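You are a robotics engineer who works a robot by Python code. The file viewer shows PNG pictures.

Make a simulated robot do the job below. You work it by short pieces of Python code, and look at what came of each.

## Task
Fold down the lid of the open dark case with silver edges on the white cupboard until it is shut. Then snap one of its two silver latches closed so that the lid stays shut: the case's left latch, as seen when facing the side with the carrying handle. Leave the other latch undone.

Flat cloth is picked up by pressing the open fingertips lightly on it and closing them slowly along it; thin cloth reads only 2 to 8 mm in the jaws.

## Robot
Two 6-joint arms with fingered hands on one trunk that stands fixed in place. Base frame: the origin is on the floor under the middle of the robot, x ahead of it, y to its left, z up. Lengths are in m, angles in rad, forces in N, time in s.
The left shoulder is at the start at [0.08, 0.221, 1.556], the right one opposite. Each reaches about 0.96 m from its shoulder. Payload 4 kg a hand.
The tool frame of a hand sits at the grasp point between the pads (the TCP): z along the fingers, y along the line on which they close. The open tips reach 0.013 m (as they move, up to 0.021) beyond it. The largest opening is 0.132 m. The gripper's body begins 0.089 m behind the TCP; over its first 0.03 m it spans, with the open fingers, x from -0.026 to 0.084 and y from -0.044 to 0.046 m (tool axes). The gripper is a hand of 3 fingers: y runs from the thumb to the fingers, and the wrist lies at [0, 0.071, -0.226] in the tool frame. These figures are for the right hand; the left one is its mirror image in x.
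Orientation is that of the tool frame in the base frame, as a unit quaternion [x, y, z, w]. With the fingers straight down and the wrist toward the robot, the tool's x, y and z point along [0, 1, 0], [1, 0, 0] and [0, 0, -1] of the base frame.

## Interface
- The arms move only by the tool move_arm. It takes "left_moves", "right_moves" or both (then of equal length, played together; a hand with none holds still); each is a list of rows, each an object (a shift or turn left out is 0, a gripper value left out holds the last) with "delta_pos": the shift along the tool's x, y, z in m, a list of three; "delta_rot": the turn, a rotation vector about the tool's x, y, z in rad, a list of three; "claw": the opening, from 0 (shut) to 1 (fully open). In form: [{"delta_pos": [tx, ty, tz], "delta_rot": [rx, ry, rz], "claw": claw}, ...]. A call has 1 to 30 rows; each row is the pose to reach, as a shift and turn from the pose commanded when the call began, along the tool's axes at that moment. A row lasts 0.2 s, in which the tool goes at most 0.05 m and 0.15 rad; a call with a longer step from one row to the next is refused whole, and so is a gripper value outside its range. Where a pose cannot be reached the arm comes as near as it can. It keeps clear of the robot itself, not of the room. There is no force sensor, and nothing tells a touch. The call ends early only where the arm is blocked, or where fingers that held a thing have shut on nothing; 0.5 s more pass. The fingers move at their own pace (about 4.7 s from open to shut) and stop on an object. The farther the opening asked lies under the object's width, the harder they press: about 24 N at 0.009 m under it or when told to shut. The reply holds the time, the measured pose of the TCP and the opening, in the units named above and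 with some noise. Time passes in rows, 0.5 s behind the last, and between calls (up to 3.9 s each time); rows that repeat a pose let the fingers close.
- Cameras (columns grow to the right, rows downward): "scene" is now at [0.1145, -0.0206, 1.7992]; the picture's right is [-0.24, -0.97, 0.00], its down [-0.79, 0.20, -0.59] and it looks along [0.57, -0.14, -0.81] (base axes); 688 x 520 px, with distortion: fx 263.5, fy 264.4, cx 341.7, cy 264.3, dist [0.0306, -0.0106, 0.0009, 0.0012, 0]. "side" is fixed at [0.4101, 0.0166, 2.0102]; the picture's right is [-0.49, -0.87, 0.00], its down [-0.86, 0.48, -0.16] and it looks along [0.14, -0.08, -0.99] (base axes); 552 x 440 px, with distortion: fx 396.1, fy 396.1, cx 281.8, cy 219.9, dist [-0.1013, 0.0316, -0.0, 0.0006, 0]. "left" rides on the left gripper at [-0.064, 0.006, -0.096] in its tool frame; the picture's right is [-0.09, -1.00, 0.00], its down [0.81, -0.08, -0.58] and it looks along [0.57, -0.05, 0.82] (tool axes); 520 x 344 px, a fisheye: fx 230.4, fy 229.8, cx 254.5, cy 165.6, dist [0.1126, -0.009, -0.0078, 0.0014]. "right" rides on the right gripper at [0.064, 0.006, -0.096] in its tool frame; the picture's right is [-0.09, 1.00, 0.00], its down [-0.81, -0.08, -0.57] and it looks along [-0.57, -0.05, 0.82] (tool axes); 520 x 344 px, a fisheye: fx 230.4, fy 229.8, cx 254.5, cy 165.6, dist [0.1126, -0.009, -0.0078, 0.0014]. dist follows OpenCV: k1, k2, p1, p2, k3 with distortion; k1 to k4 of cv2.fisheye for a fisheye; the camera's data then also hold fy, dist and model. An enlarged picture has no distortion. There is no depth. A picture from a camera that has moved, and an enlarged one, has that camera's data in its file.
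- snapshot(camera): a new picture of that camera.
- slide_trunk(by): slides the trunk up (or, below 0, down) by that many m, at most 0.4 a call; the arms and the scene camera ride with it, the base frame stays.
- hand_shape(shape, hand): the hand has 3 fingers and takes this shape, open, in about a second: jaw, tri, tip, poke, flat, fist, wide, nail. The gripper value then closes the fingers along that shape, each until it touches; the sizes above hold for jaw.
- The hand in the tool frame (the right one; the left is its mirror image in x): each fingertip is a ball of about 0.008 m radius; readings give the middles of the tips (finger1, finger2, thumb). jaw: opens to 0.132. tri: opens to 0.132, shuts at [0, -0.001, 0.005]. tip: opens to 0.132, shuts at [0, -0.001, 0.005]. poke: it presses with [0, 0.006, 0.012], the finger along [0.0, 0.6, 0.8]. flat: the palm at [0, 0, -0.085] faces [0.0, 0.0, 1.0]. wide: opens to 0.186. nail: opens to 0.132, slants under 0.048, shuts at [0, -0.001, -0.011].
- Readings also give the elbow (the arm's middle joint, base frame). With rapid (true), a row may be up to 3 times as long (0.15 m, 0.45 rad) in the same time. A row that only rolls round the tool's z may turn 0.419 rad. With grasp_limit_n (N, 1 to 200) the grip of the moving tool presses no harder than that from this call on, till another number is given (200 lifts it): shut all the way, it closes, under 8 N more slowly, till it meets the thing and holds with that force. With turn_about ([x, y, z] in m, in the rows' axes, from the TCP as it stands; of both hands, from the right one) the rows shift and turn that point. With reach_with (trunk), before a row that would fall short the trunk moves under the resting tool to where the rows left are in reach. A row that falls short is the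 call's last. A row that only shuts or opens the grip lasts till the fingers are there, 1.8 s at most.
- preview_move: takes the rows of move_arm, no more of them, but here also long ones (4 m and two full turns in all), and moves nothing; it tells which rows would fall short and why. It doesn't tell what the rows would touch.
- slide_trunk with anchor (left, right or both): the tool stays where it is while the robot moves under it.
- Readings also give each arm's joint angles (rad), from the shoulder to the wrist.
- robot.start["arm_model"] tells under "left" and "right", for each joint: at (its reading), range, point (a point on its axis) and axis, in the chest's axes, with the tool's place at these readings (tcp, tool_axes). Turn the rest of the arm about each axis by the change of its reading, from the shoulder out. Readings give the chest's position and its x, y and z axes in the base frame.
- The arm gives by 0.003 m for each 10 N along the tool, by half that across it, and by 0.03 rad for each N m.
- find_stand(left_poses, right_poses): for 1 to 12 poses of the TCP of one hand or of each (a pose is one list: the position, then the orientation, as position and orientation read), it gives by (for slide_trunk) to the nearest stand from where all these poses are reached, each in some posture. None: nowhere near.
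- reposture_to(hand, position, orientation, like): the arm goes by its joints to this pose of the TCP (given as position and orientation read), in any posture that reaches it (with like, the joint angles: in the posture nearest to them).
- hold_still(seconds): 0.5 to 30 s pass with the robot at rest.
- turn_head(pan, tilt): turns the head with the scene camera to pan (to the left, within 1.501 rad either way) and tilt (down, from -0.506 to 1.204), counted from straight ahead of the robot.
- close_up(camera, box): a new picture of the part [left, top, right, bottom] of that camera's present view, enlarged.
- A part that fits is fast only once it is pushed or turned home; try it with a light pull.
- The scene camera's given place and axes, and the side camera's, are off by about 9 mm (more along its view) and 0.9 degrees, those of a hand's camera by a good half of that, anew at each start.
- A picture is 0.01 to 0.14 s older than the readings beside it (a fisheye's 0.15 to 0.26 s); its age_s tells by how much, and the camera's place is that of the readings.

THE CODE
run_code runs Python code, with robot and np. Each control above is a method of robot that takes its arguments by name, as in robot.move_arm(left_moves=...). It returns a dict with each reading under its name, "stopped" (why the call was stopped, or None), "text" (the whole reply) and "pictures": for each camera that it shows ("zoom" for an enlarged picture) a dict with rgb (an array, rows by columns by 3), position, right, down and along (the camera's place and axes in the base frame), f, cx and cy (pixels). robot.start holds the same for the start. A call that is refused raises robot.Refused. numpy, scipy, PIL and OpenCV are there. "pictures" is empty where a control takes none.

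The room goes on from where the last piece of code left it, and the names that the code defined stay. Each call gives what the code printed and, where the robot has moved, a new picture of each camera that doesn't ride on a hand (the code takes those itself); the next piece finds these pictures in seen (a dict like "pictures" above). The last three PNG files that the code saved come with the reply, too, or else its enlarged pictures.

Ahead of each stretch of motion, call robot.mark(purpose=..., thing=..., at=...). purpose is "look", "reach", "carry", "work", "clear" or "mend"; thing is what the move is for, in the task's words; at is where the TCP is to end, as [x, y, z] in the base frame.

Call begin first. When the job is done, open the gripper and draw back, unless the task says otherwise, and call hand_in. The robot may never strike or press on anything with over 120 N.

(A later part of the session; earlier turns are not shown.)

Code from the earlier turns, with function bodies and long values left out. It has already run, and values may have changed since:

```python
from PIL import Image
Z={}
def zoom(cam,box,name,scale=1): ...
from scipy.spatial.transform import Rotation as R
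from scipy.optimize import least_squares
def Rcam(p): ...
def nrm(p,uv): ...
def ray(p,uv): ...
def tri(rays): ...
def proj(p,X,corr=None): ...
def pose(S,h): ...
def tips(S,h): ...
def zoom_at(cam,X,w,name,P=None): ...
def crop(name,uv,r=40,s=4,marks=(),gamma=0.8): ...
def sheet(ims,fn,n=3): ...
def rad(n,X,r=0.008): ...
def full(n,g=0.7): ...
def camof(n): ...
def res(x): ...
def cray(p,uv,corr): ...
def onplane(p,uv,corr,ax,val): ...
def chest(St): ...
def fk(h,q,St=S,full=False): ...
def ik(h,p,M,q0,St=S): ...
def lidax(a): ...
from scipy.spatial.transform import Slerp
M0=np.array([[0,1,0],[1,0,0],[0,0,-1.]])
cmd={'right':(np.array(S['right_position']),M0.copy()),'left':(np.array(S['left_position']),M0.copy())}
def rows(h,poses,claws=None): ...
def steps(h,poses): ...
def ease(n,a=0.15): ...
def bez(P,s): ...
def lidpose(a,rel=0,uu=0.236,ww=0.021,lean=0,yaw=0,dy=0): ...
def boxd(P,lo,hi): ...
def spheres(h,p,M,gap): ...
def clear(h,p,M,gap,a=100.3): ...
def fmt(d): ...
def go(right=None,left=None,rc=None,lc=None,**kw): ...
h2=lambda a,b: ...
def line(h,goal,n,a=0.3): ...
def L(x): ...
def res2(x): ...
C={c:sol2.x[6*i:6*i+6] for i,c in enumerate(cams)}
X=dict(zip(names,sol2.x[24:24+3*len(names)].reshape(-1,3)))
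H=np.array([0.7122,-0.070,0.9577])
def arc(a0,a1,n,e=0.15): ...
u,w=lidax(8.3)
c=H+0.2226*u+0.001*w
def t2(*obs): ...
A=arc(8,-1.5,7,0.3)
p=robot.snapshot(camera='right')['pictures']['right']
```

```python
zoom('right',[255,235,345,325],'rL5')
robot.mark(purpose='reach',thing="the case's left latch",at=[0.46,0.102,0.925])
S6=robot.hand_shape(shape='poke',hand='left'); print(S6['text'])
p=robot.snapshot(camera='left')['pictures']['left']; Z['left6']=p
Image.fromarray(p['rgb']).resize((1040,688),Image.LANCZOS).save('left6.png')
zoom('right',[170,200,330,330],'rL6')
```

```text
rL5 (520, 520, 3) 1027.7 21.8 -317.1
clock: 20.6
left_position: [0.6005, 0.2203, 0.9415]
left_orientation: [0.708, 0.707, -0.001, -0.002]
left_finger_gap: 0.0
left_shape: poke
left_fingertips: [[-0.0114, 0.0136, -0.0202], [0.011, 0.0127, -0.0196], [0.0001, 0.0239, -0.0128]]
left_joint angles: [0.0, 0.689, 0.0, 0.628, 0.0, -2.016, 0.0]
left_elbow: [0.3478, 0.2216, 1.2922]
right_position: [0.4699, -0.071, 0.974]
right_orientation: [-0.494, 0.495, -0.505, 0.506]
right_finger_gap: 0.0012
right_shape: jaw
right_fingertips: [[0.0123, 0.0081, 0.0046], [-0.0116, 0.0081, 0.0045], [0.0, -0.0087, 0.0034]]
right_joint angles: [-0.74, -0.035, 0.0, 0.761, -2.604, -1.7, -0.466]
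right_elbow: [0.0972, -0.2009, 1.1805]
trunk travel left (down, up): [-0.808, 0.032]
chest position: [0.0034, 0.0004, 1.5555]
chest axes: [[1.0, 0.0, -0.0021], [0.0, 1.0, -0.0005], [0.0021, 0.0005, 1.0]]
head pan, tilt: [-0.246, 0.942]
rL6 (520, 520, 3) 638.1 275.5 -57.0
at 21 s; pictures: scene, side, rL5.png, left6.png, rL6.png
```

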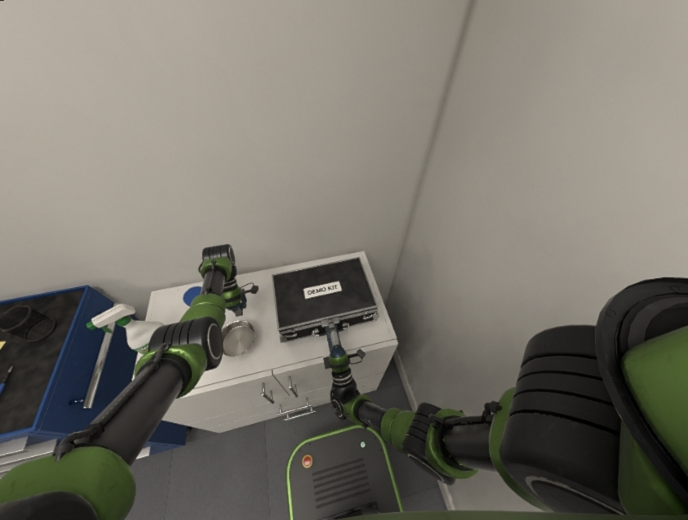

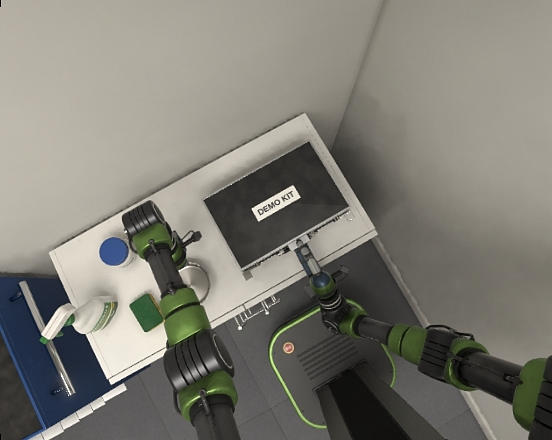

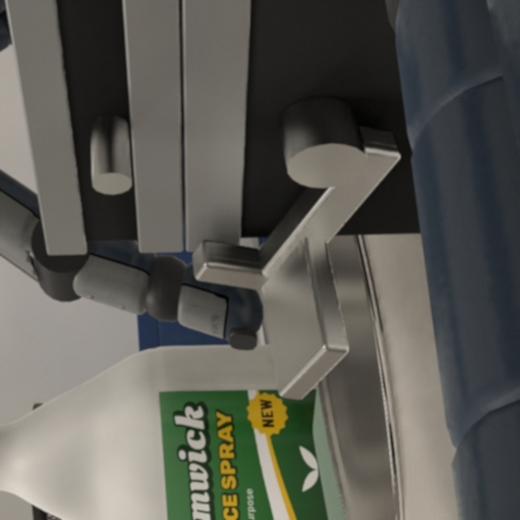

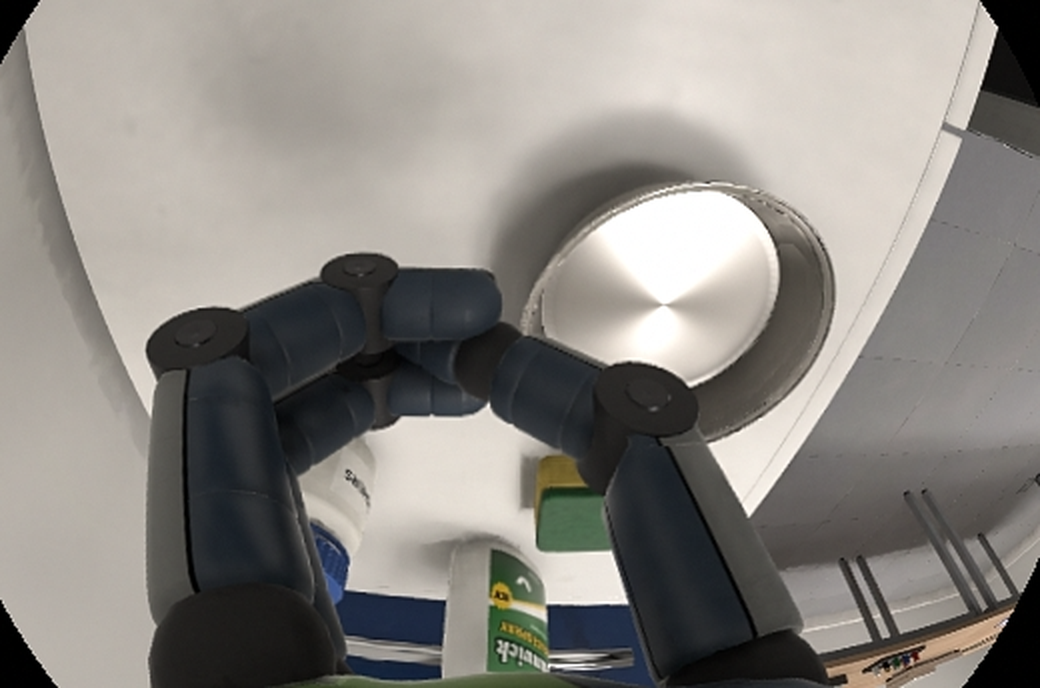

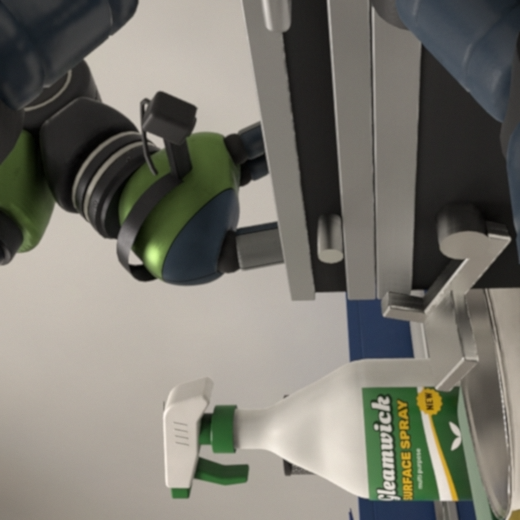

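```python
LP={
'pin':[('sL5',(386,305)),('dL5',(327,179)),('rL5',(114,183))],
'piv':[('sL5',(410,360)),('dL5',(338,178)),('rL5',(325,165))],
'tab_in':[('sL5',(299,456)),('dL5',(274,296)),('rL5',(328,345))],
'tab_out':[('sL5',(207,464)),('dL5',(205,334)),('rL5',(279,394))],
'FL':[('sL5',(193,333)),('dL5',(153,238)),('rL5',(185,251))],
'lidtop':[('sL5',(168,283)),('dL5',(140,232)),('rL5',(46,255))],
}
LX={}
for k,v in LP.items():
    LX[k],e=t2(*v); print(k,LX[k],e,t2(*v[1:])[0])
for nm,uv in [('in_top',(328,345)),('in_bot',(348,348)),('out_top',(279,394)),('out_bot',(298,398))]:
    print(nm,onplane(Z['rL5'],uv,C['right'],0,LX['tab_in'][0]))
print(robot.preview_move(left_moves=[{'delta_pos':[0,0,-0.001]}])['text'])
p=robot.snapshot(camera='left')['pictures']['left']; Z['left6']=p
Image.fromarray(p['rgb']).resize((1040,688),Image.LANCZOS).save('left6.png')
for uv in [(396,315),(304,226),(230,490)]: print('pan rim',onplane(Z['sH'],uv,C['scene'],2,0.895))
```

```text
pin [0.4762 0.0553 0.9706] [0.001, 0.0004, 0.001] [0.476  0.0559 0.9704]
piv [0.4777 0.0545 0.9333] [0.0006, 0.0002, 0.0007] [0.4774 0.0546 0.9331]
tab_in [0.46   0.0823 0.9345] [0.0007, 0.0002, 0.0007] [0.4597 0.0823 0.9343]
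tab_out [0.4598 0.1016 0.9424] [0.001, 0.0007, 0.0009] [0.4593 0.1011 0.9422]
FL [0.4855 0.1    0.9573] [0.0007, 0.0002, 0.0008] [0.4852 0.1    0.9571]
lidtop [0.4857 0.1    0.9866] [0.0006, 0.0005, 0.0011] [0.4854 0.1    0.9864]
in_top [0.46   0.0841 0.9341]
in_bot [0.46   0.0854 0.9304]
out_top [0.46   0.1048 0.9418]
out_bot [0.46   0.1067 0.9381]
every row is in reach
left fingertips at the last pose, as now bent (base frame): [[0.612, 0.209, 0.963], [0.612, 0.233, 0.963], [0.623, 0.221, 0.956]]
pan rim [0.5373 0.1911 0.895 ]
pan rim [0.5945 0.233  0.895 ]
pan rim [0.4707 0.2685 0.895 ]
at 21 s; pictures: scene, side, left6.png
```

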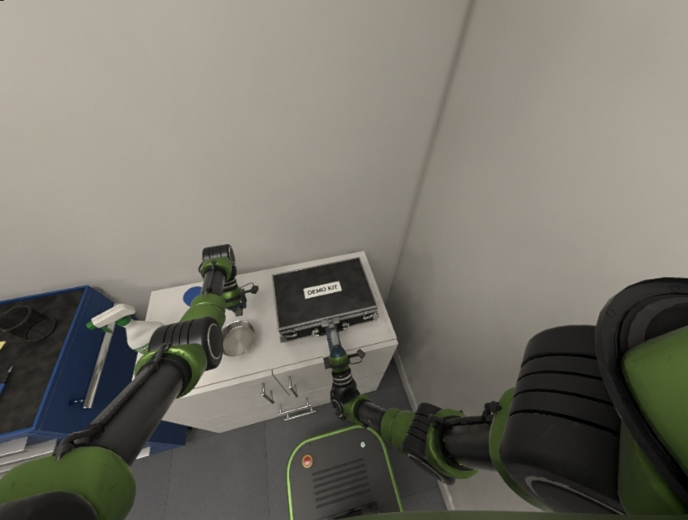

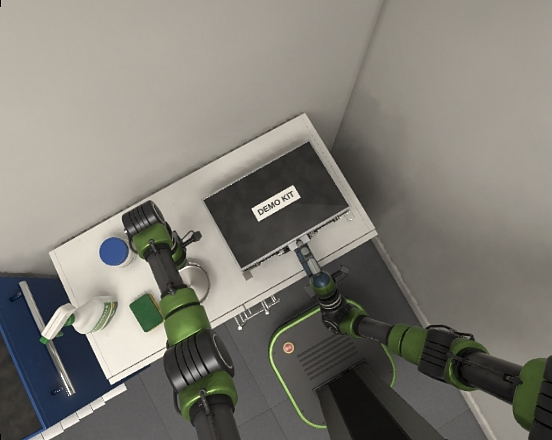

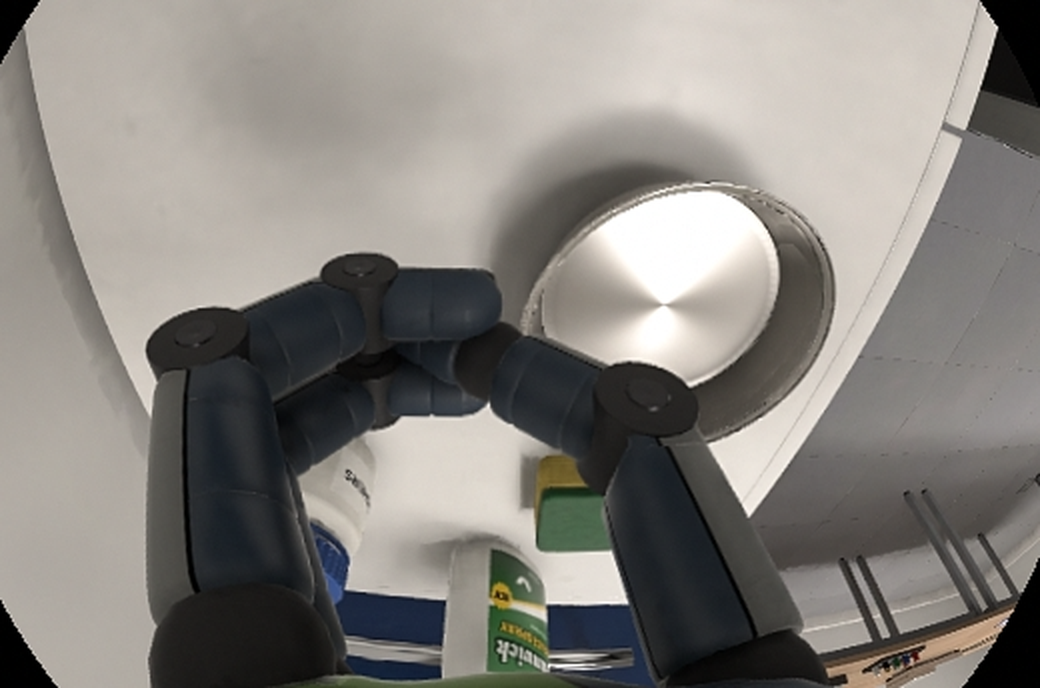

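```python
PV=np.array([0.470,0.0548,0.9325])
def latchpt(phi,along=0.037,perp=-0.0205,x=0.470):
    f=np.radians(phi); return np.array([x,PV[1]+along*np.cos(f)-perp*np.sin(f),PV[2]+along*np.sin(f)+perp*np.cos(f)])
def ori(pitch,yaw):
    return R.from_euler('z',yaw,degrees=True).as_matrix()@R.from_euler('y',-(90-pitch),degrees=True).as_matrix()@M0
ML=ori(15,-18); print(ML)
tipT=np.array([0,0.001,0.0056])
preL=(latchpt(21.5,perp=-0.028)-ML@tipT-0.035*np.array([0.95,-0.31,0.1]),ML)
cmd['left']=(np.array([0.6003,0.2204,0.9410]),M0.copy())
def clearL(p,M):
    Ls=np.array([(0,.001,.0056,.009),(0,-.035,-.045,.013),(.012,.013,-.02,.009),(-.012,.013,-.02,.009),(.013,.035,-.014,.011),(-.013,.035,-.014,.011),(.013,.058,-.039,.014),(-.013,.058,-.039,.014),(0,0,-0.115,.046),(0,0.025,-0.17,.042),(0,0.071,-0.226,.058),(-0.068,0.006,-0.103,.024)])
    P=p+Ls[:,:3]@M.T;r=Ls[:,3]
    PR,rR=spheres('right',*cmd['right'],0)
    return dict(case=(boxd(P,[.4855,-.24,.86],[.712,.102,.987])-r).min(),tab=(boxd(P,[.46,.082,.93],[.485,.104,.957])-r).min(),pan=(boxd(P,[.467,.19,.86],[.595,.318,.905])-r).min(),top=(boxd(P,[.39,-.3,0],[.83,.6,.865])-r).min(),rh=(np.linalg.norm(P[:,None]-PR[None],axis=2)-r[:,None]-rR[None]).min())
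sl=Slerp([0,1],R.from_matrix([M0,ML])); pathL=[]; q=np.array(S6['left_joint angles'])
for s in ease(15,0.2):
    p=bez([cmd['left'][0],[0.53,0.215,0.965],[0.43,0.17,0.94],preL[0]],s); M=sl(min(s,1)).as_matrix(); pathL.append((p,M))
    q,e=ik('left',p,M,q); print(p,q.round(2),round(e,4),fmt(clearL(p,M)))
print(steps('left',pathL))
for phi in (21.5,45,70,90): print(phi,latchpt(phi),fmt(clearL(latchpt(phi)-ML@tipT,ML)))
print(robot.preview_move(left_moves=rows('left',pathL+[(latchpt(f)-ML@tipT,ML) for f in (21,45,70,95)]))['text'])
```

```text
[[ 0.309   0.2462  0.9187]
 [ 0.9511 -0.08   -0.2985]
 [ 0.      0.9659 -0.2588]]
[0.5958 0.22   0.9425] [ 0.    0.66  0.    0.67 -0.   -2.01 -0.01] 0.0044 case 0.054 tab 0.128 pan 0.023 top 0.063 rh 0.223
[0.5853 0.2187 0.9453] [ 0.    0.57  0.    0.83 -0.   -2.01 -0.02] 0.0145 case 0.056 tab 0.117 pan 0.026 top 0.066 rh 0.216
[0.5689 0.2158 0.9484] [ 0.    0.4   0.    1.12  0.   -2.01 -0.05] 0.0183 case 0.058 tab 0.102 pan 0.029 top 0.069 rh 0.206
[0.5506 0.2113 0.9503] [-0.    0.25  0.    1.37  0.01 -2.01 -0.07] 0.0095 case 0.057 tab 0.089 pan 0.031 top 0.071 rh 0.197
[0.5322 0.2055 0.9507] [-0.01  0.14  0.    1.54  0.02 -1.98 -0.09] 0.0 case 0.053 tab 0.079 pan 0.032 top 0.072 rh 0.189
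[0.5143 0.1985 0.9499] [-0.01  0.02  0.    1.66  0.03 -1.88 -0.1 ] 0.0 case 0.050 tab 0.073 pan 0.031 top 0.071 rh 0.178
[0.4971 0.1904 0.948 ] [-0.02 -0.08  0.    1.75  0.04 -1.77 -0.12] 0.0 case 0.056 tab 0.068 pan 0.030 top 0.070 rh 0.161
[0.4811 0.1812 0.945 ] [-0.04 -0.18  0.    1.81  0.05 -1.63 -0.13] 0.0 case 0.054 tab 0.057 pan 0.029 top 0.067 rh 0.145
[0.4666 0.1711 0.9413] [-0.06 -0.27  0.    1.85  0.07 -1.47 -0.14] 0.0 case 0.045 tab 0.046 pan 0.030 top 0.064 rh 0.131
[0.4541 0.1601 0.9369] [-0.09 -0.35  0.    1.86  0.08 -1.29 -0.14] 0.0 case 0.040 tab 0.035 pan 0.034 top 0.059 rh 0.118
[0.4439 0.1483 0.932 ] [-0.13 -0.41  0.    1.84  0.08 -1.11 -0.14] 0.0 case 0.040 tab 0.025 pan 0.044 top 0.048 rh 0.108
[0.4365 0.1359 0.9268] [-0.18 -0.45  0.    1.8   0.08 -0.92 -0.13] 0.0 case 0.043 tab 0.021 pan 0.055 top 0.037 rh 0.098
[0.4325 0.1238 0.9217] [-0.23 -0.47  0.    1.74  0.07 -0.75 -0.1 ] 0.0 case 0.043 tab 0.021 pan 0.066 top 0.028 rh 0.091
[0.4314 0.1157 0.9185] [-0.26 -0.47  0.    1.69  0.05 -0.64 -0.07] 0.0 case 0.041 tab 0.019 pan 0.072 top 0.021 rh 0.086
[0.4314 0.1121 0.917 ] [-0.28 -0.47  0.    1.67  0.03 -0.59 -0.06] 0.0 case 0.040 tab 0.019 pan 0.074 top 0.018 rh 0.083
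(np.float64(0.019288726257341026), 0.10666343081957814)
21.5 [0.47   0.0967 0.927 ] case 0.007 tab -0.006 pan 0.077 top 0.027 rh 0.065
45 [0.47   0.0955 0.9442] case 0.007 tab -0.009 pan 0.081 top 0.044 rh 0.063
70 [0.47   0.0867 0.9603] case 0.007 tab -0.006 pan 0.093 top 0.061 rh 0.057
90 [0.47   0.0753 0.9695] case 0.007 tab 0.005 pan 0.105 top 0.070 rh 0.048
left hand would fall short: row 1, 2, 3, 4, 5, 6, 7, 8, 9, 10, 11, 12, 13 (row 1: joint 5 at its end (1 is at the shoulder); short by 0.005 m and 0.017 rad; another posture of the arm reaches the last pose; with reach_with the robot looks for a place from which the rows are in reach)
left fingertips at the last pose, as now bent (base frame): [[0.445, 0.068, 0.991], [0.452, 0.09, 0.991], [0.457, 0.076, 0.999]]
at 21 s; pictures: scene, side
```

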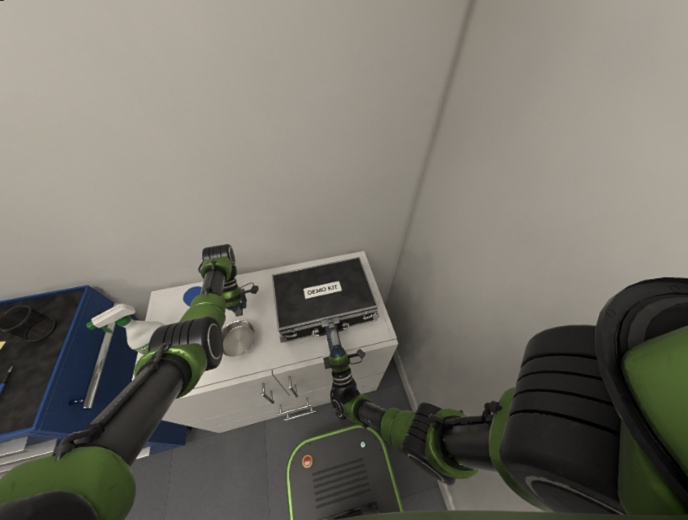

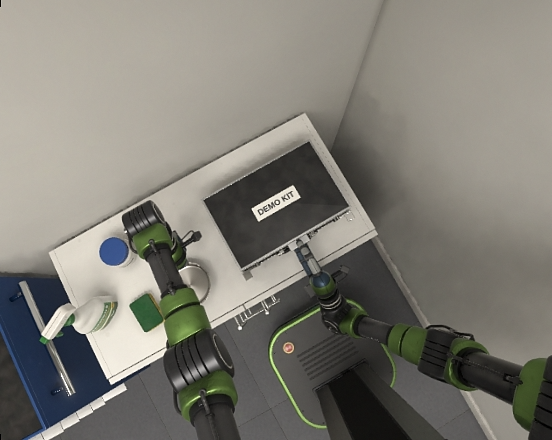

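```python
ML=ori(20,-18)
preL=(latchpt(21.5,perp=-0.027)-ML@tipT-0.033*np.array([0.95,-0.31,0.0]),ML)
sl=Slerp([0,1],R.from_matrix([M0,ML])); pathL=[]; q=np.array(S6['left_joint angles'])
for s in 1-(1-np.arange(1,16)/15)**1.45:
    p=bez([cmd['left'][0],[0.605,0.22,0.955],[0.51,0.21,0.965],[0.425,0.165,0.94],preL[0]],s); M=sl(min(s,1)).as_matrix(); pathL.append((p,M))
    q,e=ik('left',p,M,q); print(p,q.round(2),round(e,4),fmt(clearL(p,M)))
print(steps('left',pathL))
t=robot.preview_move(left_moves=rows('left',pathL+[(latchpt(f)-ML@tipT,ML) for f in (21,45,70,95)]))['text'];print(t)
if t.startswith('every row') and min(min(clearL(p,M).values()) for p,M in pathL)>0.012:
    robot.mark(purpose='reach',thing="the case's left latch",at=preL[0].tolist())
    S7=go(left=pathL)
    p=robot.snapshot(camera='left')['pictures']['left']; Z['left7']=p
    Image.fromarray(p['rgb']).resize((1040,688),Image.LANCZOS).save('left7.png')
    zoom('scene',[252,315,320,366],'sL7')
    zoom('side',[215,252,290,312],'dL7')
```

```text
[0.597  0.2196 0.946 ] [ 0.    0.56  0.    0.86 -0.   -2.01 -0.04] 0.0072 case 0.058 tab 0.124 pan 0.027 top 0.067 rh 0.221
[0.5857 0.2175 0.9499] [ 0.01  0.41  0.    1.14 -0.   -2.01 -0.07] 0.0067 case 0.060 tab 0.111 pan 0.031 top 0.071 rh 0.213
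[0.5689 0.2137 0.9525] [ 0.01  0.28  0.    1.36  0.01 -2.   -0.1 ] 0.0 case 0.060 tab 0.096 pan 0.034 top 0.074 rh 0.203
[0.549  0.2083 0.9535] [ 0.    0.15  0.    1.52  0.02 -1.93 -0.12] 0.0 case 0.057 tab 0.083 pan 0.035 top 0.075 rh 0.194
[0.528  0.2014 0.9531] [-0.    0.03  0.    1.65  0.03 -1.84 -0.14] 0.0 case 0.052 tab 0.076 pan 0.035 top 0.075 rh 0.184
[0.5072 0.1931 0.9514] [-0.01 -0.08  0.    1.75  0.04 -1.73 -0.15] 0.0 case 0.055 tab 0.069 pan 0.034 top 0.074 rh 0.167
[0.4881 0.1837 0.9487] [-0.03 -0.18  0.    1.81  0.05 -1.61 -0.16] 0.0 case 0.056 tab 0.061 pan 0.032 top 0.071 rh 0.150
[0.4713 0.1735 0.9452] [-0.05 -0.27  0.    1.85  0.06 -1.47 -0.16] 0.0 case 0.046 tab 0.049 pan 0.032 top 0.068 rh 0.135
[0.4575 0.1628 0.9412] [-0.08 -0.34  0.    1.87  0.07 -1.34 -0.16] 0.0 case 0.040 tab 0.039 pan 0.035 top 0.064 rh 0.122
[0.4469 0.1519 0.9371] [-0.11 -0.39  0.    1.86  0.07 -1.2  -0.15] 0.0 case 0.039 tab 0.028 pan 0.043 top 0.055 rh 0.112
[0.4395 0.1413 0.933 ] [-0.15 -0.43  0.    1.84  0.07 -1.07 -0.14] 0.0 case 0.040 tab 0.022 pan 0.052 top 0.048 rh 0.103
[0.435  0.1314 0.9292] [-0.2  -0.45  0.    1.81  0.06 -0.96 -0.11] 0.0 case 0.042 tab 0.020 pan 0.061 top 0.041 rh 0.095
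[0.4331 0.1225 0.9259] [-0.24 -0.46  0.    1.78  0.05 -0.86 -0.08] 0.0 case 0.042 tab 0.019 pan 0.068 top 0.035 rh 0.088
[0.4329 0.1153 0.9234] [-0.27 -0.46  0.    1.75  0.03 -0.79 -0.06] 0.0 case 0.040 tab 0.016 pan 0.074 top 0.030 rh 0.083
[0.4333 0.1111 0.9219] [-0.29 -0.46  0.    1.73  0.02 -0.75 -0.04] 0.0 case 0.038 tab 0.015 pan 0.076 top 0.027 rh 0.080
(np.float64(0.022377711742932207), 0.11961375205222789)
left hand would fall short: row 1, 2, 3, 4, 5, 6, 7, 8, 9, 10, 11 (row 1: joint 5 at its end (1 is at the shoulder); short by 0.007 m and 0.105 rad; another posture of the arm reaches the last pose; with reach_with the robot looks for a place from which the rows are in reach)
left fingertips at the last pose, as now bent (base frame): [[0.446, 0.067, 0.992], [0.454, 0.09, 0.992], [0.46, 0.075, 1.0]]
at 21 s; pictures: scene, side
```

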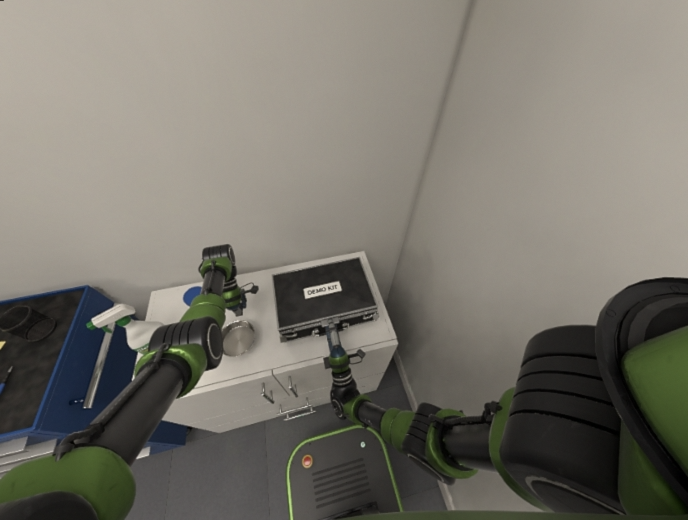

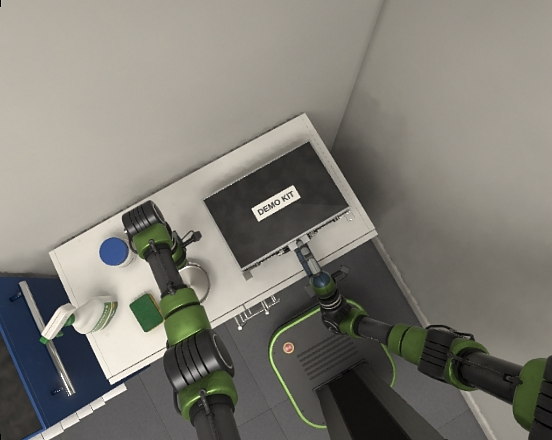

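```python
qs=np.array(S6['left_joint angles']); qe,e=ik('left',*preL,q,S6)
f0=fk('left',qs,S6); dp0=cmd['left'][0]-f0[0]; E0=R.from_matrix(M0@f0[1].T).as_rotvec()
q1=qs+(qe-qs)/3+np.array([0.09,-0.03,0,0.22,0,-0.25,0]); q2=qs+2*(qe-qs)/3+np.array([0.09,-0.20,0,0.50,0,-0.15,0])
pathL=[]
for s in ease(16,0.2):
    q=bez([qs,q1,q2,qe],s); p,M=fk('left',q,S6); M=R.from_rotvec(E0*(1-s)).as_matrix()@M; p=p+dp0*(1-s); pathL.append((p,M))
    print(p,q.round(2),fmt(clearL(p,M)))
print(steps('left',pathL))
t=robot.preview_move(left_moves=rows('left',pathL+[(latchpt(f)-ML@tipT,ML) for f in (21,45,70,95)]))['text'];print(t)
```

```text
[0.5996 0.22   0.9365] [-0.    0.67  0.    0.66  0.   -2.01 -0.  ] case 0.049 tab 0.128 pan 0.018 top 0.057 rh 0.223
[0.5977 0.2189 0.927 ] [-0.    0.61  0.    0.74  0.   -1.98 -0.  ] case 0.041 tab 0.117 pan 0.008 top 0.047 rh 0.217
[0.5934 0.2161 0.9136] [-0.01  0.53  0.    0.85  0.   -1.93 -0.  ] case 0.031 tab 0.100 pan -0.006 top 0.034 rh 0.205
[0.5867 0.2116 0.901 ] [-0.01  0.43  0.    0.98  0.   -1.87 -0.01] case 0.022 tab 0.078 pan -0.009 top 0.022 rh 0.192
[0.5782 0.2057 0.8921] [-0.03  0.33  0.    1.11  0.   -1.8  -0.01] case 0.014 tab 0.056 pan -0.009 top 0.013 rh 0.178
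[0.568  0.1987 0.8872] [-0.04  0.22  0.    1.23  0.01 -1.72 -0.01] case 0.008 tab 0.033 pan -0.009 top 0.009 rh 0.166
[0.5563 0.1906 0.8863] [-0.06  0.13  0.    1.35  0.01 -1.63 -0.01] case 0.001 tab 0.013 pan -0.011 top 0.008 rh 0.154
[0.5434 0.1816 0.8891] [-0.08  0.03  0.    1.45  0.01 -1.53 -0.02] case -0.005 tab 0.001 pan -0.010 top 0.011 rh 0.145
[0.5293 0.1718 0.895 ] [-0.1  -0.06  0.    1.54  0.01 -1.43 -0.02] case 0.007 tab -0.003 pan -0.002 top 0.018 rh 0.138
[0.5144 0.1616 0.9028] [-0.13 -0.15  0.    1.62  0.01 -1.32 -0.02] case 0.029 tab 0.010 pan 0.009 top 0.026 rh 0.121
[0.4988 0.1509 0.9113] [-0.16 -0.23  0.    1.68  0.01 -1.21 -0.03] case 0.022 tab 0.028 pan 0.025 top 0.032 rh 0.106
[0.4824 0.14   0.9188] [-0.19 -0.31  0.    1.72  0.01 -1.09 -0.03] case 0.013 tab 0.011 pan 0.041 top 0.034 rh 0.094
[0.4652 0.129  0.9238] [-0.22 -0.37  0.    1.74  0.02 -0.96 -0.03] case 0.014 tab 0.002 pan 0.053 top 0.035 rh 0.085
[0.4492 0.1196 0.9248] [-0.26 -0.42  0.    1.75  0.02 -0.85 -0.03] case 0.026 tab 0.004 pan 0.064 top 0.032 rh 0.081
[0.4384 0.1137 0.9232] [-0.28 -0.45  0.    1.74  0.02 -0.78 -0.03] case 0.034 tab 0.011 pan 0.072 top 0.029 rh 0.080
[0.4333 0.1111 0.9219] [-0.29 -0.46  0.    1.73  0.02 -0.75 -0.03] case 0.038 tab 0.015 pan 0.076 top 0.027 rh 0.080
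(np.float64(0.021082441702258953), 0.10561691324676928)
every row is in reach
left fingertips at the last pose, as now bent (base frame): [[0.446, 0.067, 0.992], [0.454, 0.09, 0.992], [0.46, 0.075, 1.0]]
at 21 s; pictures: scene, side
```

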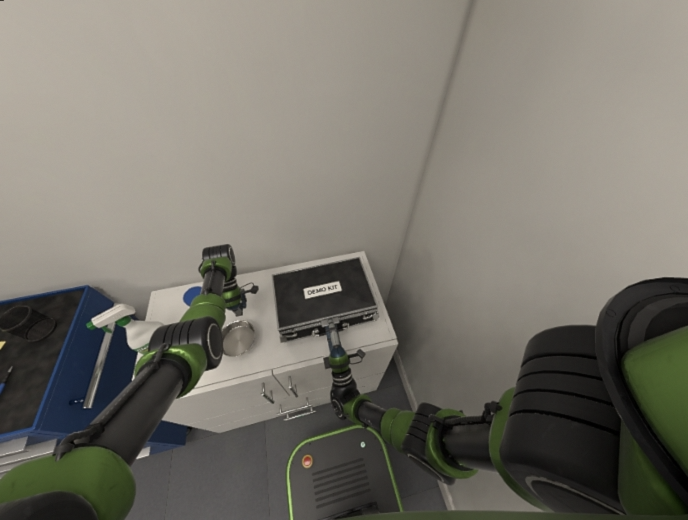

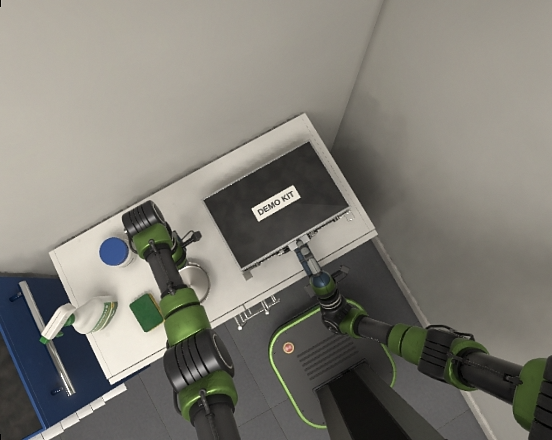

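```python
def ik_q5(p,yaw,q5,q0):
    def f(x):
        q=np.array([x[0],x[1],0,x[2],x[3],q5,x[4]]); a,B=fk('left',q,S6)
        return np.r_[a-p,0.3*R.from_matrix(B@ori(x[5]*57.3,yaw).T).as_rotvec()]
    s=least_squares(f,q0); return s.x,np.linalg.norm(s.fun)
x=np.array([0,.69,.63,0,0,1.57]); pathL=[]
ss=[0.02,0.055,0.10,0.16,0.23,0.31,0.40,0.49,0.58,0.67,0.76,0.84,0.91,0.965,1.0]
for s in ss:
    p=bez([cmd['left'][0],[0.595,0.22,0.95],[0.51,0.21,0.965],[0.425,0.165,0.94],preL[0]],s)
    q5=qs[5]+(qe[5]-qs[5])*(0.65*s+0.35*s*s)
    x,e=ik_q5(p-dp0*(1-s),-18*s,q5,x); M=ori(x[5]*57.3,-18*s); pathL.append((p,M))
    print(p,round(x[5]*57.3,1),round(q5,2),round(e,5),fmt(clearL(p,M)))
print(steps('left',pathL))
t=robot.preview_move(left_moves=rows('left',pathL+[(latchpt(f)-ML@tipT,ML) for f in (21,45,70,95)]))['text'];print(t)
if t.startswith('every row') and min(min(clearL(p,M).values()) for p,M in pathL)>0.012 and steps('left',pathL)[1]<0.15:
    robot.mark(purpose='reach',thing="the case's left latch",at=preL[0].tolist())
    S7=go(left=pathL)
    p=robot.snapshot(camera='left')['pictures']['left']; Z['left7']=p
    Image.fromarray(p['rgb']).resize((1040,688),Image.LANCZOS).save('left7.png')
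    zoom('scene',[252,315,320,366],'sL7')
    zoom('side',[215,252,290,312],'dL7')
```

```text
[0.5997 0.2203 0.9417] 91.8 -2.0 0.0 case 0.052 tab 0.132 pan 0.023 top 0.062 rh 0.227
[0.5977 0.2201 0.9431] 93.8 -1.97 0.0 case 0.053 tab 0.133 pan 0.024 top 0.063 rh 0.228
[0.5937 0.2196 0.9448] 95.6 -1.93 0.0 case 0.053 tab 0.132 pan 0.025 top 0.065 rh 0.227
[0.586  0.2183 0.947 ] 97.2 -1.87 0.0 case 0.054 tab 0.129 pan 0.027 top 0.067 rh 0.223
[0.574  0.2159 0.9492] 98.5 -1.8 0.0 case 0.053 tab 0.123 pan 0.030 top 0.070 rh 0.216
[0.5574 0.2118 0.951 ] 99.4 -1.72 0.0 case 0.052 tab 0.111 pan 0.031 top 0.071 rh 0.205
[0.5361 0.2054 0.9518] 99.7 -1.62 0.0 case 0.049 tab 0.096 pan 0.032 top 0.072 rh 0.191
[0.5134 0.1968 0.951 ] 99.3 -1.51 0.0 case 0.045 tab 0.081 pan 0.031 top 0.071 rh 0.176
[0.4909 0.1861 0.9486] 98.1 -1.39 0.0 case 0.040 tab 0.062 pan 0.029 top 0.069 rh 0.162
[0.4701 0.1733 0.9447] 96.2 -1.27 0.0 case 0.032 tab 0.041 pan 0.029 top 0.065 rh 0.144
[0.4525 0.1585 0.9394] 93.3 -1.13 0.0 case 0.016 tab 0.022 pan 0.036 top 0.060 rh 0.125
[0.4408 0.1438 0.9338] 90.0 -1.01 0.0 case 0.000 tab 0.007 pan 0.049 top 0.054 rh 0.107
[0.4346 0.13   0.9286] 86.5 -0.9 0.0 case -0.013 tab -0.007 pan 0.059 top 0.049 rh 0.090
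[0.4328 0.1186 0.9245] 83.2 -0.81 0.0 case -0.008 tab -0.011 pan 0.067 top 0.045 rh 0.077
[0.4333 0.1111 0.9219] 80.9 -0.75 0.0 case -0.008 tab -0.011 pan 0.074 top 0.043 rh 0.069
(np.float64(0.025036676239379586), 0.06579915899560493)
left hand would fall short: row 5, 6, 7, 8, 9, 10, 11, 12, 13, 14, 15, 16, 17, 18, 19 (row 5: joint 5 at its end (1 is at the shoulder); short by 0.009 m and 0.017 rad; another posture of the arm reaches the last pose; with reach_with the robot looks for a place from which the rows are in reach)
left fingertips at the last pose, as now bent (base frame): [[0.446, 0.067, 0.992], [0.454, 0.09, 0.992], [0.46, 0.075, 1.0]]
at 21 s; pictures: scene, side
```

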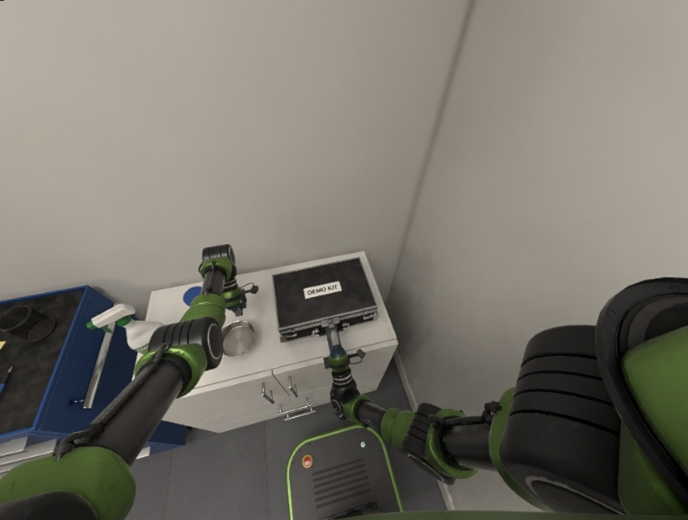

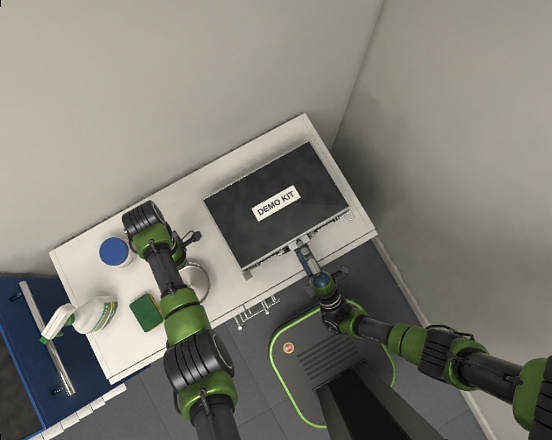

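```python
pathL=[]; q=qs.copy()
for s in ease(16,0.2):
    p=bez([cmd['left'][0],[0.635,0.22,0.935],[0.52,0.21,0.965],[0.42,0.165,0.94],preL[0]],s); M=sl(min(s,1)).as_matrix(); pathL.append((p,M))
    q,e=ik('left',p-dp0*(1-s),M,q,S6); print(p,q.round(2),round(e,4),fmt(clearL(p,M)))
print(steps('left',pathL))
t=robot.preview_move(left_moves=rows('left',pathL+[(latchpt(f)-ML@tipT,ML) for f in (21,45,70,95)]))['text'];print(t)
if t.startswith('every row') and min(min(clearL(p,M).values()) for p,M in pathL)>0.012 and steps('left',pathL)[1]<0.15:
    robot.mark(purpose='reach',thing="the case's left latch",at=preL[0].tolist())
    S7=go(left=pathL)
    p=robot.snapshot(camera='left')['pictures']['left']; Z['left7']=p
    Image.fromarray(p['rgb']).resize((1040,688),Image.LANCZOS).save('left7.png')
    zoom('scene',[252,315,320,366],'sL7')
    zoom('side',[215,252,290,312],'dL7')
```

```text
[0.6026 0.2203 0.9406] [ 0.    0.67  0.    0.66 -0.   -2.01 -0.01] 0.0007 case 0.052 tab 0.132 pan 0.022 top 0.061 rh 0.226
[0.6056 0.2201 0.9403] [ 0.    0.62  0.    0.76 -0.   -2.01 -0.02] 0.0001 case 0.053 tab 0.131 pan 0.023 top 0.061 rh 0.225
[0.6048 0.2191 0.9407] [ 0.    0.53  0.    0.92 -0.   -2.   -0.05] 0.0 case 0.054 tab 0.123 pan 0.023 top 0.061 rh 0.221
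[0.597  0.217  0.9422] [ 0.01  0.43  0.    1.11 -0.   -1.99 -0.07] 0.0 case 0.054 tab 0.111 pan 0.023 top 0.063 rh 0.213
[0.5835 0.2137 0.9441] [ 0.01  0.32  0.    1.28  0.   -1.96 -0.09] 0.0 case 0.053 tab 0.096 pan 0.025 top 0.065 rh 0.204
[0.5658 0.2091 0.9458] [ 0.    0.2   0.    1.43  0.01 -1.91 -0.11] 0.0 case 0.051 tab 0.082 pan 0.027 top 0.067 rh 0.194
[0.5453 0.2031 0.9469] [-0.    0.09  0.    1.57  0.02 -1.84 -0.13] 0.0 case 0.047 tab 0.072 pan 0.029 top 0.069 rh 0.186
[0.5233 0.1957 0.9471] [-0.01 -0.02  0.    1.68  0.04 -1.75 -0.15] 0.0 case 0.045 tab 0.065 pan 0.029 top 0.069 rh 0.175
[0.5012 0.1868 0.9461] [-0.02 -0.13  0.    1.77  0.05 -1.64 -0.16] 0.0 case 0.056 tab 0.063 pan 0.029 top 0.069 rh 0.156
[0.4803 0.1764 0.944 ] [-0.04 -0.23  0.    1.83  0.06 -1.51 -0.16] 0.0 case 0.049 tab 0.052 pan 0.030 top 0.067 rh 0.139
[0.4618 0.1646 0.9407] [-0.07 -0.32  0.    1.86  0.07 -1.36 -0.16] 0.0 case 0.040 tab 0.040 pan 0.033 top 0.064 rh 0.124
[0.4468 0.1516 0.9364] [-0.12 -0.39  0.    1.86  0.07 -1.2  -0.15] 0.0 case 0.039 tab 0.028 pan 0.043 top 0.055 rh 0.111
[0.4367 0.1374 0.9313] [-0.18 -0.44  0.    1.83  0.07 -1.03 -0.12] 0.0 case 0.042 tab 0.021 pan 0.056 top 0.045 rh 0.100
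[0.4325 0.1241 0.9265] [-0.23 -0.46  0.    1.79  0.05 -0.88 -0.08] 0.0 case 0.043 tab 0.020 pan 0.067 top 0.036 rh 0.090
[0.4325 0.1152 0.9233] [-0.27 -0.46  0.    1.75  0.03 -0.79 -0.05] 0.0 case 0.040 tab 0.016 pan 0.074 top 0.030 rh 0.083
[0.4333 0.1111 0.9219] [-0.29 -0.46  0.    1.73  0.02 -0.75 -0.03] 0.0 case 0.038 tab 0.015 pan 0.076 top 0.027 rh 0.080
(np.float64(0.02384758724658363), 0.09371025977901877)
every row is in reach
left fingertips at the last pose, as now bent (base frame): [[0.446, 0.067, 0.992], [0.454, 0.09, 0.992], [0.46, 0.075, 1.0]]
clock: 25.0
left_position: [0.4327, 0.1104, 0.9232]
left_orientation: [0.662, 0.483, 0.337, 0.464]
left_finger_gap: 0.0
left_shape: poke
left_fingertips: [[-0.0123, 0.0162, -0.0235], [0.0116, 0.0162, -0.0224], [-0.0003, 0.0245, -0.0167]]
left_joint angles: [-0.295, -0.468, 0.0, 1.74, 0.012, -0.749, -0.023]
left_elbow: [-0.0487, 0.2588, 1.2025]
right_position: [0.4699, -0.0711, 0.9739]
right_orientation: [-0.493, 0.495, -0.505, 0.506]
right_finger_gap: 0.0012
right_shape: jaw
right_fingertips: [[0.0123, 0.0081, 0.0046], [-0.0116, 0.0081, 0.0045], [0.0, -0.0087, 0.0034]]
right_joint angles: [-0.737, -0.031, 0.0, 0.754, -2.604, -1.7, -0.464]
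right_elbow: [0.0962, -0.2046, 1.182]
left joints allow a turn about the tool's z of: [2.793, -2.967]
trunk travel left (down, up): [-0.808, 0.032]
chest position: [0.0008, 0.0006, 1.5556]
chest axes: [[1.0, 0.0, -0.0008], [0.0, 1.0, -0.0005], [0.0008, 0.0005, 1.0]]
head pan, tilt: [-0.246, 0.942]
left err [-0.0006 -0.0007  0.0013] [-0.0018  0.0011  0.0026]
sL7 (516, 688, 3) 2674.8 907.6 -509.0
dL7 (443, 552, 3) 2884.4 491.2 -233.7
at 25 s; pictures: scene, side, left7.png, sL7.png, dL7.png
```

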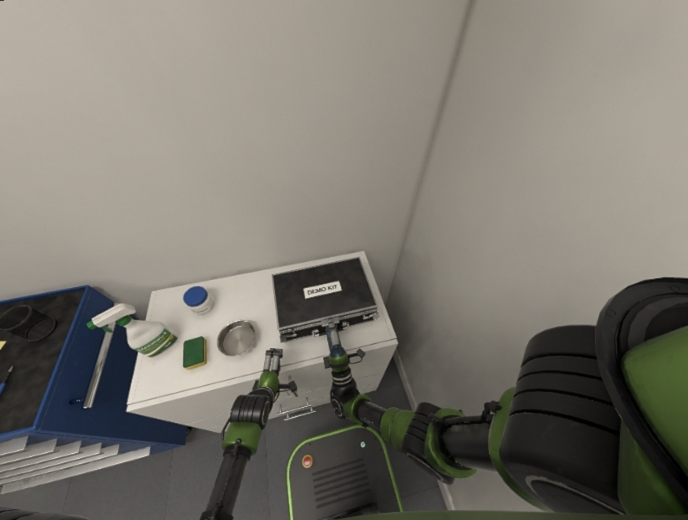

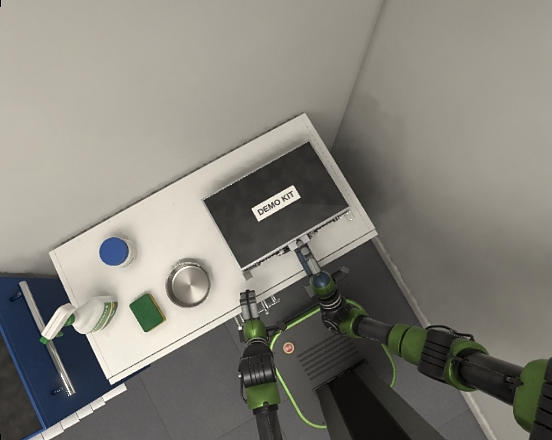

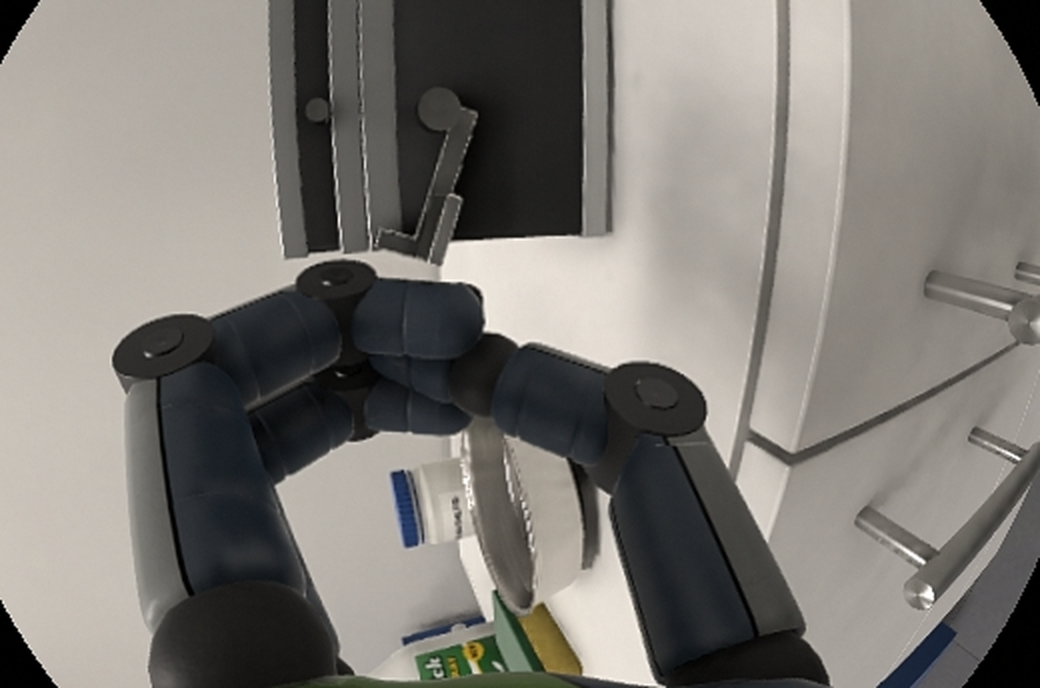

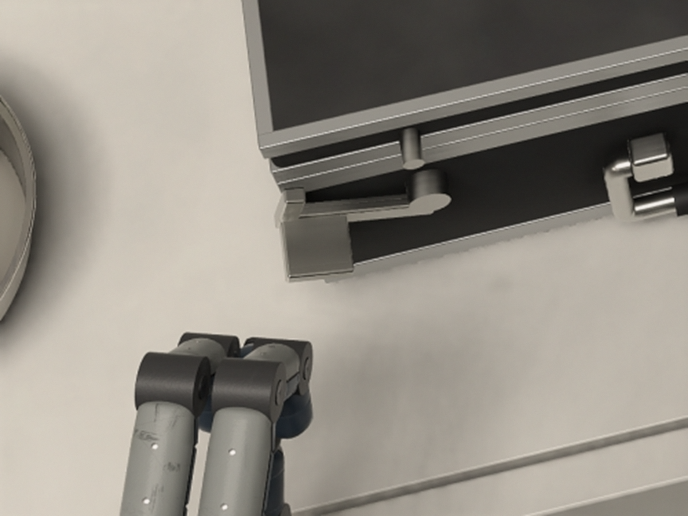

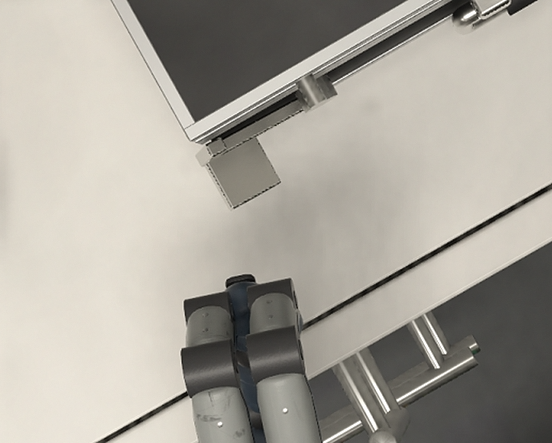

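```python
mid=(preL[0]+0.008*np.array([0.95,-0.31,0.0]),ML)
robot.mark(purpose='reach',thing="the case's left latch",at=mid[0].tolist())
S8=go(left=line('left',mid,4),lc=0.5)
p=robot.snapshot(camera='left')['pictures']['left']; Z['left8']=p
Image.fromarray(p['rgb']).resize((1040,688),Image.LANCZOS).save('left8.png')
```

```text
clock: 26.2
left_position: [0.4392, 0.1086, 0.9213]
left_orientation: [0.662, 0.483, 0.337, 0.464]
left_finger_gap: 0.0
left_shape: poke
left_fingertips: [[-0.0123, 0.0162, -0.0235], [0.0116, 0.0162, -0.0224], [-0.0003, 0.0245, -0.0167]]
left_joint angles: [-0.295, -0.447, 0.0, 1.726, 0.01, -0.754, -0.021]
left_elbow: [-0.0425, 0.2578, 1.1982]
right_position: [0.4699, -0.0711, 0.9739]
right_orientation: [0.493, -0.496, 0.506, -0.506]
right_finger_gap: 0.0012
right_shape: jaw
right_fingertips: [[0.0123, 0.0081, 0.0046], [-0.0116, 0.0081, 0.0045], [0.0, -0.0087, 0.0034]]
right_joint angles: [-0.737, -0.031, 0.0, 0.754, -2.604, -1.7, -0.464]
right_elbow: [0.0962, -0.2046, 1.182]
left joints allow a turn about the tool's z of: [2.793, -2.793]
trunk travel left (down, up): [-0.808, 0.032]
chest position: [0.0009, 0.0005, 1.5556]
chest axes: [[1.0, 0.0, -0.0008], [0.0, 1.0, -0.0005], [0.0008, 0.0005, 1.0]]
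head pan, tilt: [-0.246, 0.942]
left err [-0.0017 -0.     -0.0006] [-0.0018  0.0011  0.0026]
at 26 s; pictures: scene, side, left8.png
```

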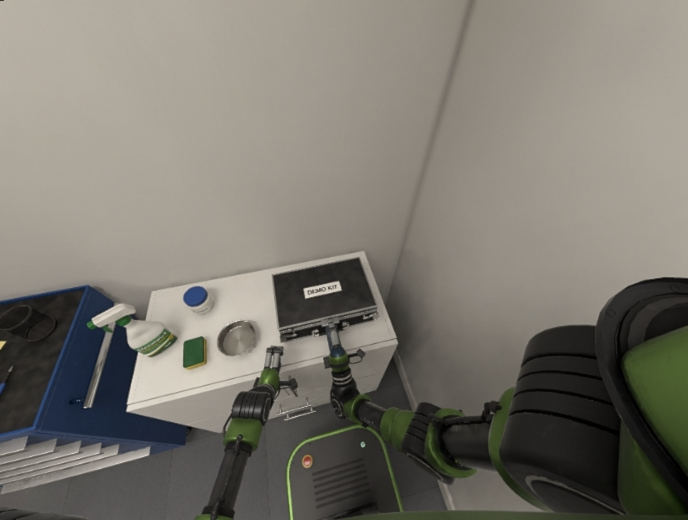

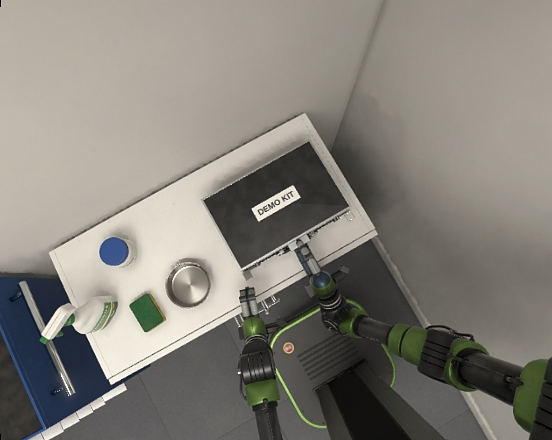

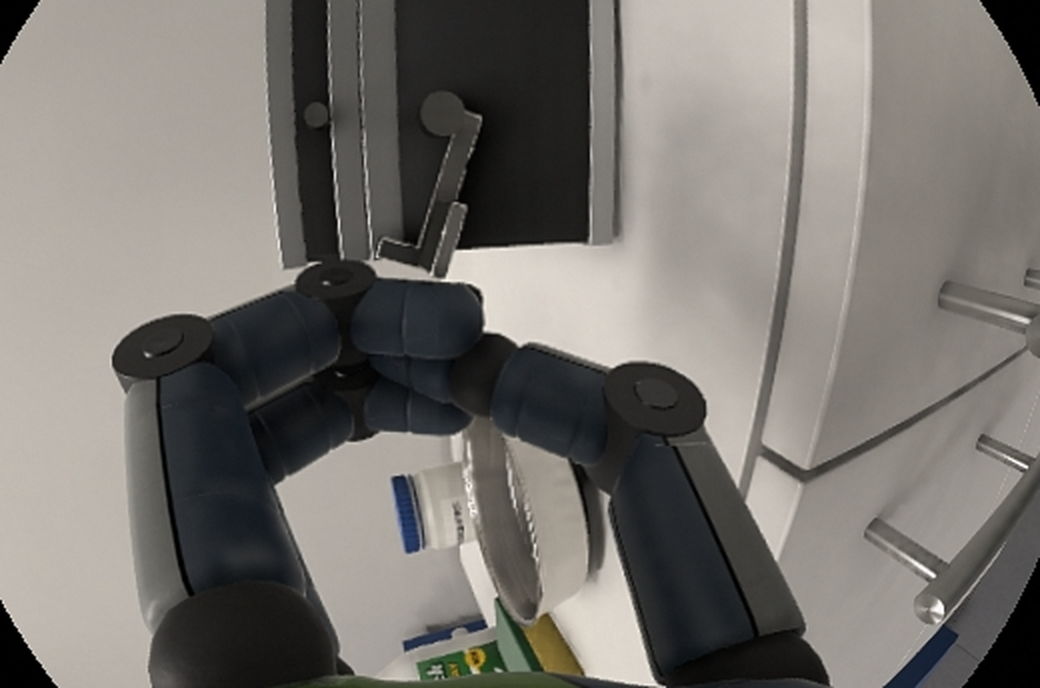

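```python
ML=ori(7,-18); tipT=np.array([0,-0.075,0.004])
preL=(latchpt(21.5,perp=-0.027)-ML@tipT-0.036*np.array([0.95,-0.31,0.0]),ML); print(preL[0],cmd['left'][0])
q=np.array(S8['left_joint angles'])
for P in [preL]+[(latchpt(f)-ML@tipT,ML) for f in (21,45,70,95)]:
    q,e=ik('left',*P,q,S8)
    PL,rL=spheres('left',*P,0.132);PR,rR=spheres('right',*cmd['right'],0)
    print(P[0],q.round(2),round(e,4),(np.linalg.norm(PL[:,None]-PR[None],axis=2)-rL[:,None]-rR[None]).min(),(boxd(PL,[.4855,-.24,.86],[.712,.102,.987])-rL).round(3))
print([ (preL[0]+ML@np.array([0,y,0.021])).round(3) for y in (-0.03,-0.045,-0.06)])
path=line('left',preL,6)
t=robot.preview_move(left_moves=rows('left',path+[(latchpt(f)-ML@tipT,ML) for f in (21,45,70,95)]))['text'];print(t)
```

```text
[0.4407 0.1087 0.9959] [0.4409 0.1086 0.9219]
[0.4407 0.1087 0.9959] [-0.28 -0.53  0.    1.86  0.04 -0.58 -0.05] 0.0 0.08806355665522687 [0.078 0.08  0.04  0.101 0.103 0.08  0.115 0.175 0.224 0.143]
[0.4749 0.0951 1.0015] [-0.3  -0.44  0.    1.82  0.02 -0.63 -0.02] 0.0 0.07332528614133248 [0.078 0.078 0.005 0.087 0.089 0.043 0.08  0.142 0.193 0.11 ]
[0.4749 0.0939 1.0191] [-0.31 -0.45  0.    1.88  0.01 -0.68 -0.01] 0.0 0.0794760076642879 [0.096 0.096 0.005 0.103 0.105 0.043 0.085 0.148 0.201 0.116]
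[0.4749 0.0851 1.0352] [-0.35 -0.46  0.    1.93 -0.03 -0.73  0.05] 0.0 0.08035609962343597 [0.112 0.112 0.005 0.118 0.12  0.043 0.09  0.154 0.207 0.122]
[0.4749 0.0704 1.0461] [-0.41 -0.45  0.    1.96 -0.1  -0.77  0.14] 0.0 0.07553538646008438 [0.123 0.123 0.005 0.128 0.13  0.043 0.094 0.157 0.211 0.128]
[array([0.457, 0.103, 0.964]), array([0.455, 0.104, 0.949]), array([0.454, 0.105, 0.934])]
every row is in reach
left fingertips at the last pose, as now bent (base frame): [[0.45, 0.066, 1.066], [0.458, 0.089, 1.066], [0.461, 0.075, 1.074]]
at 26 s; pictures: scene, side
```

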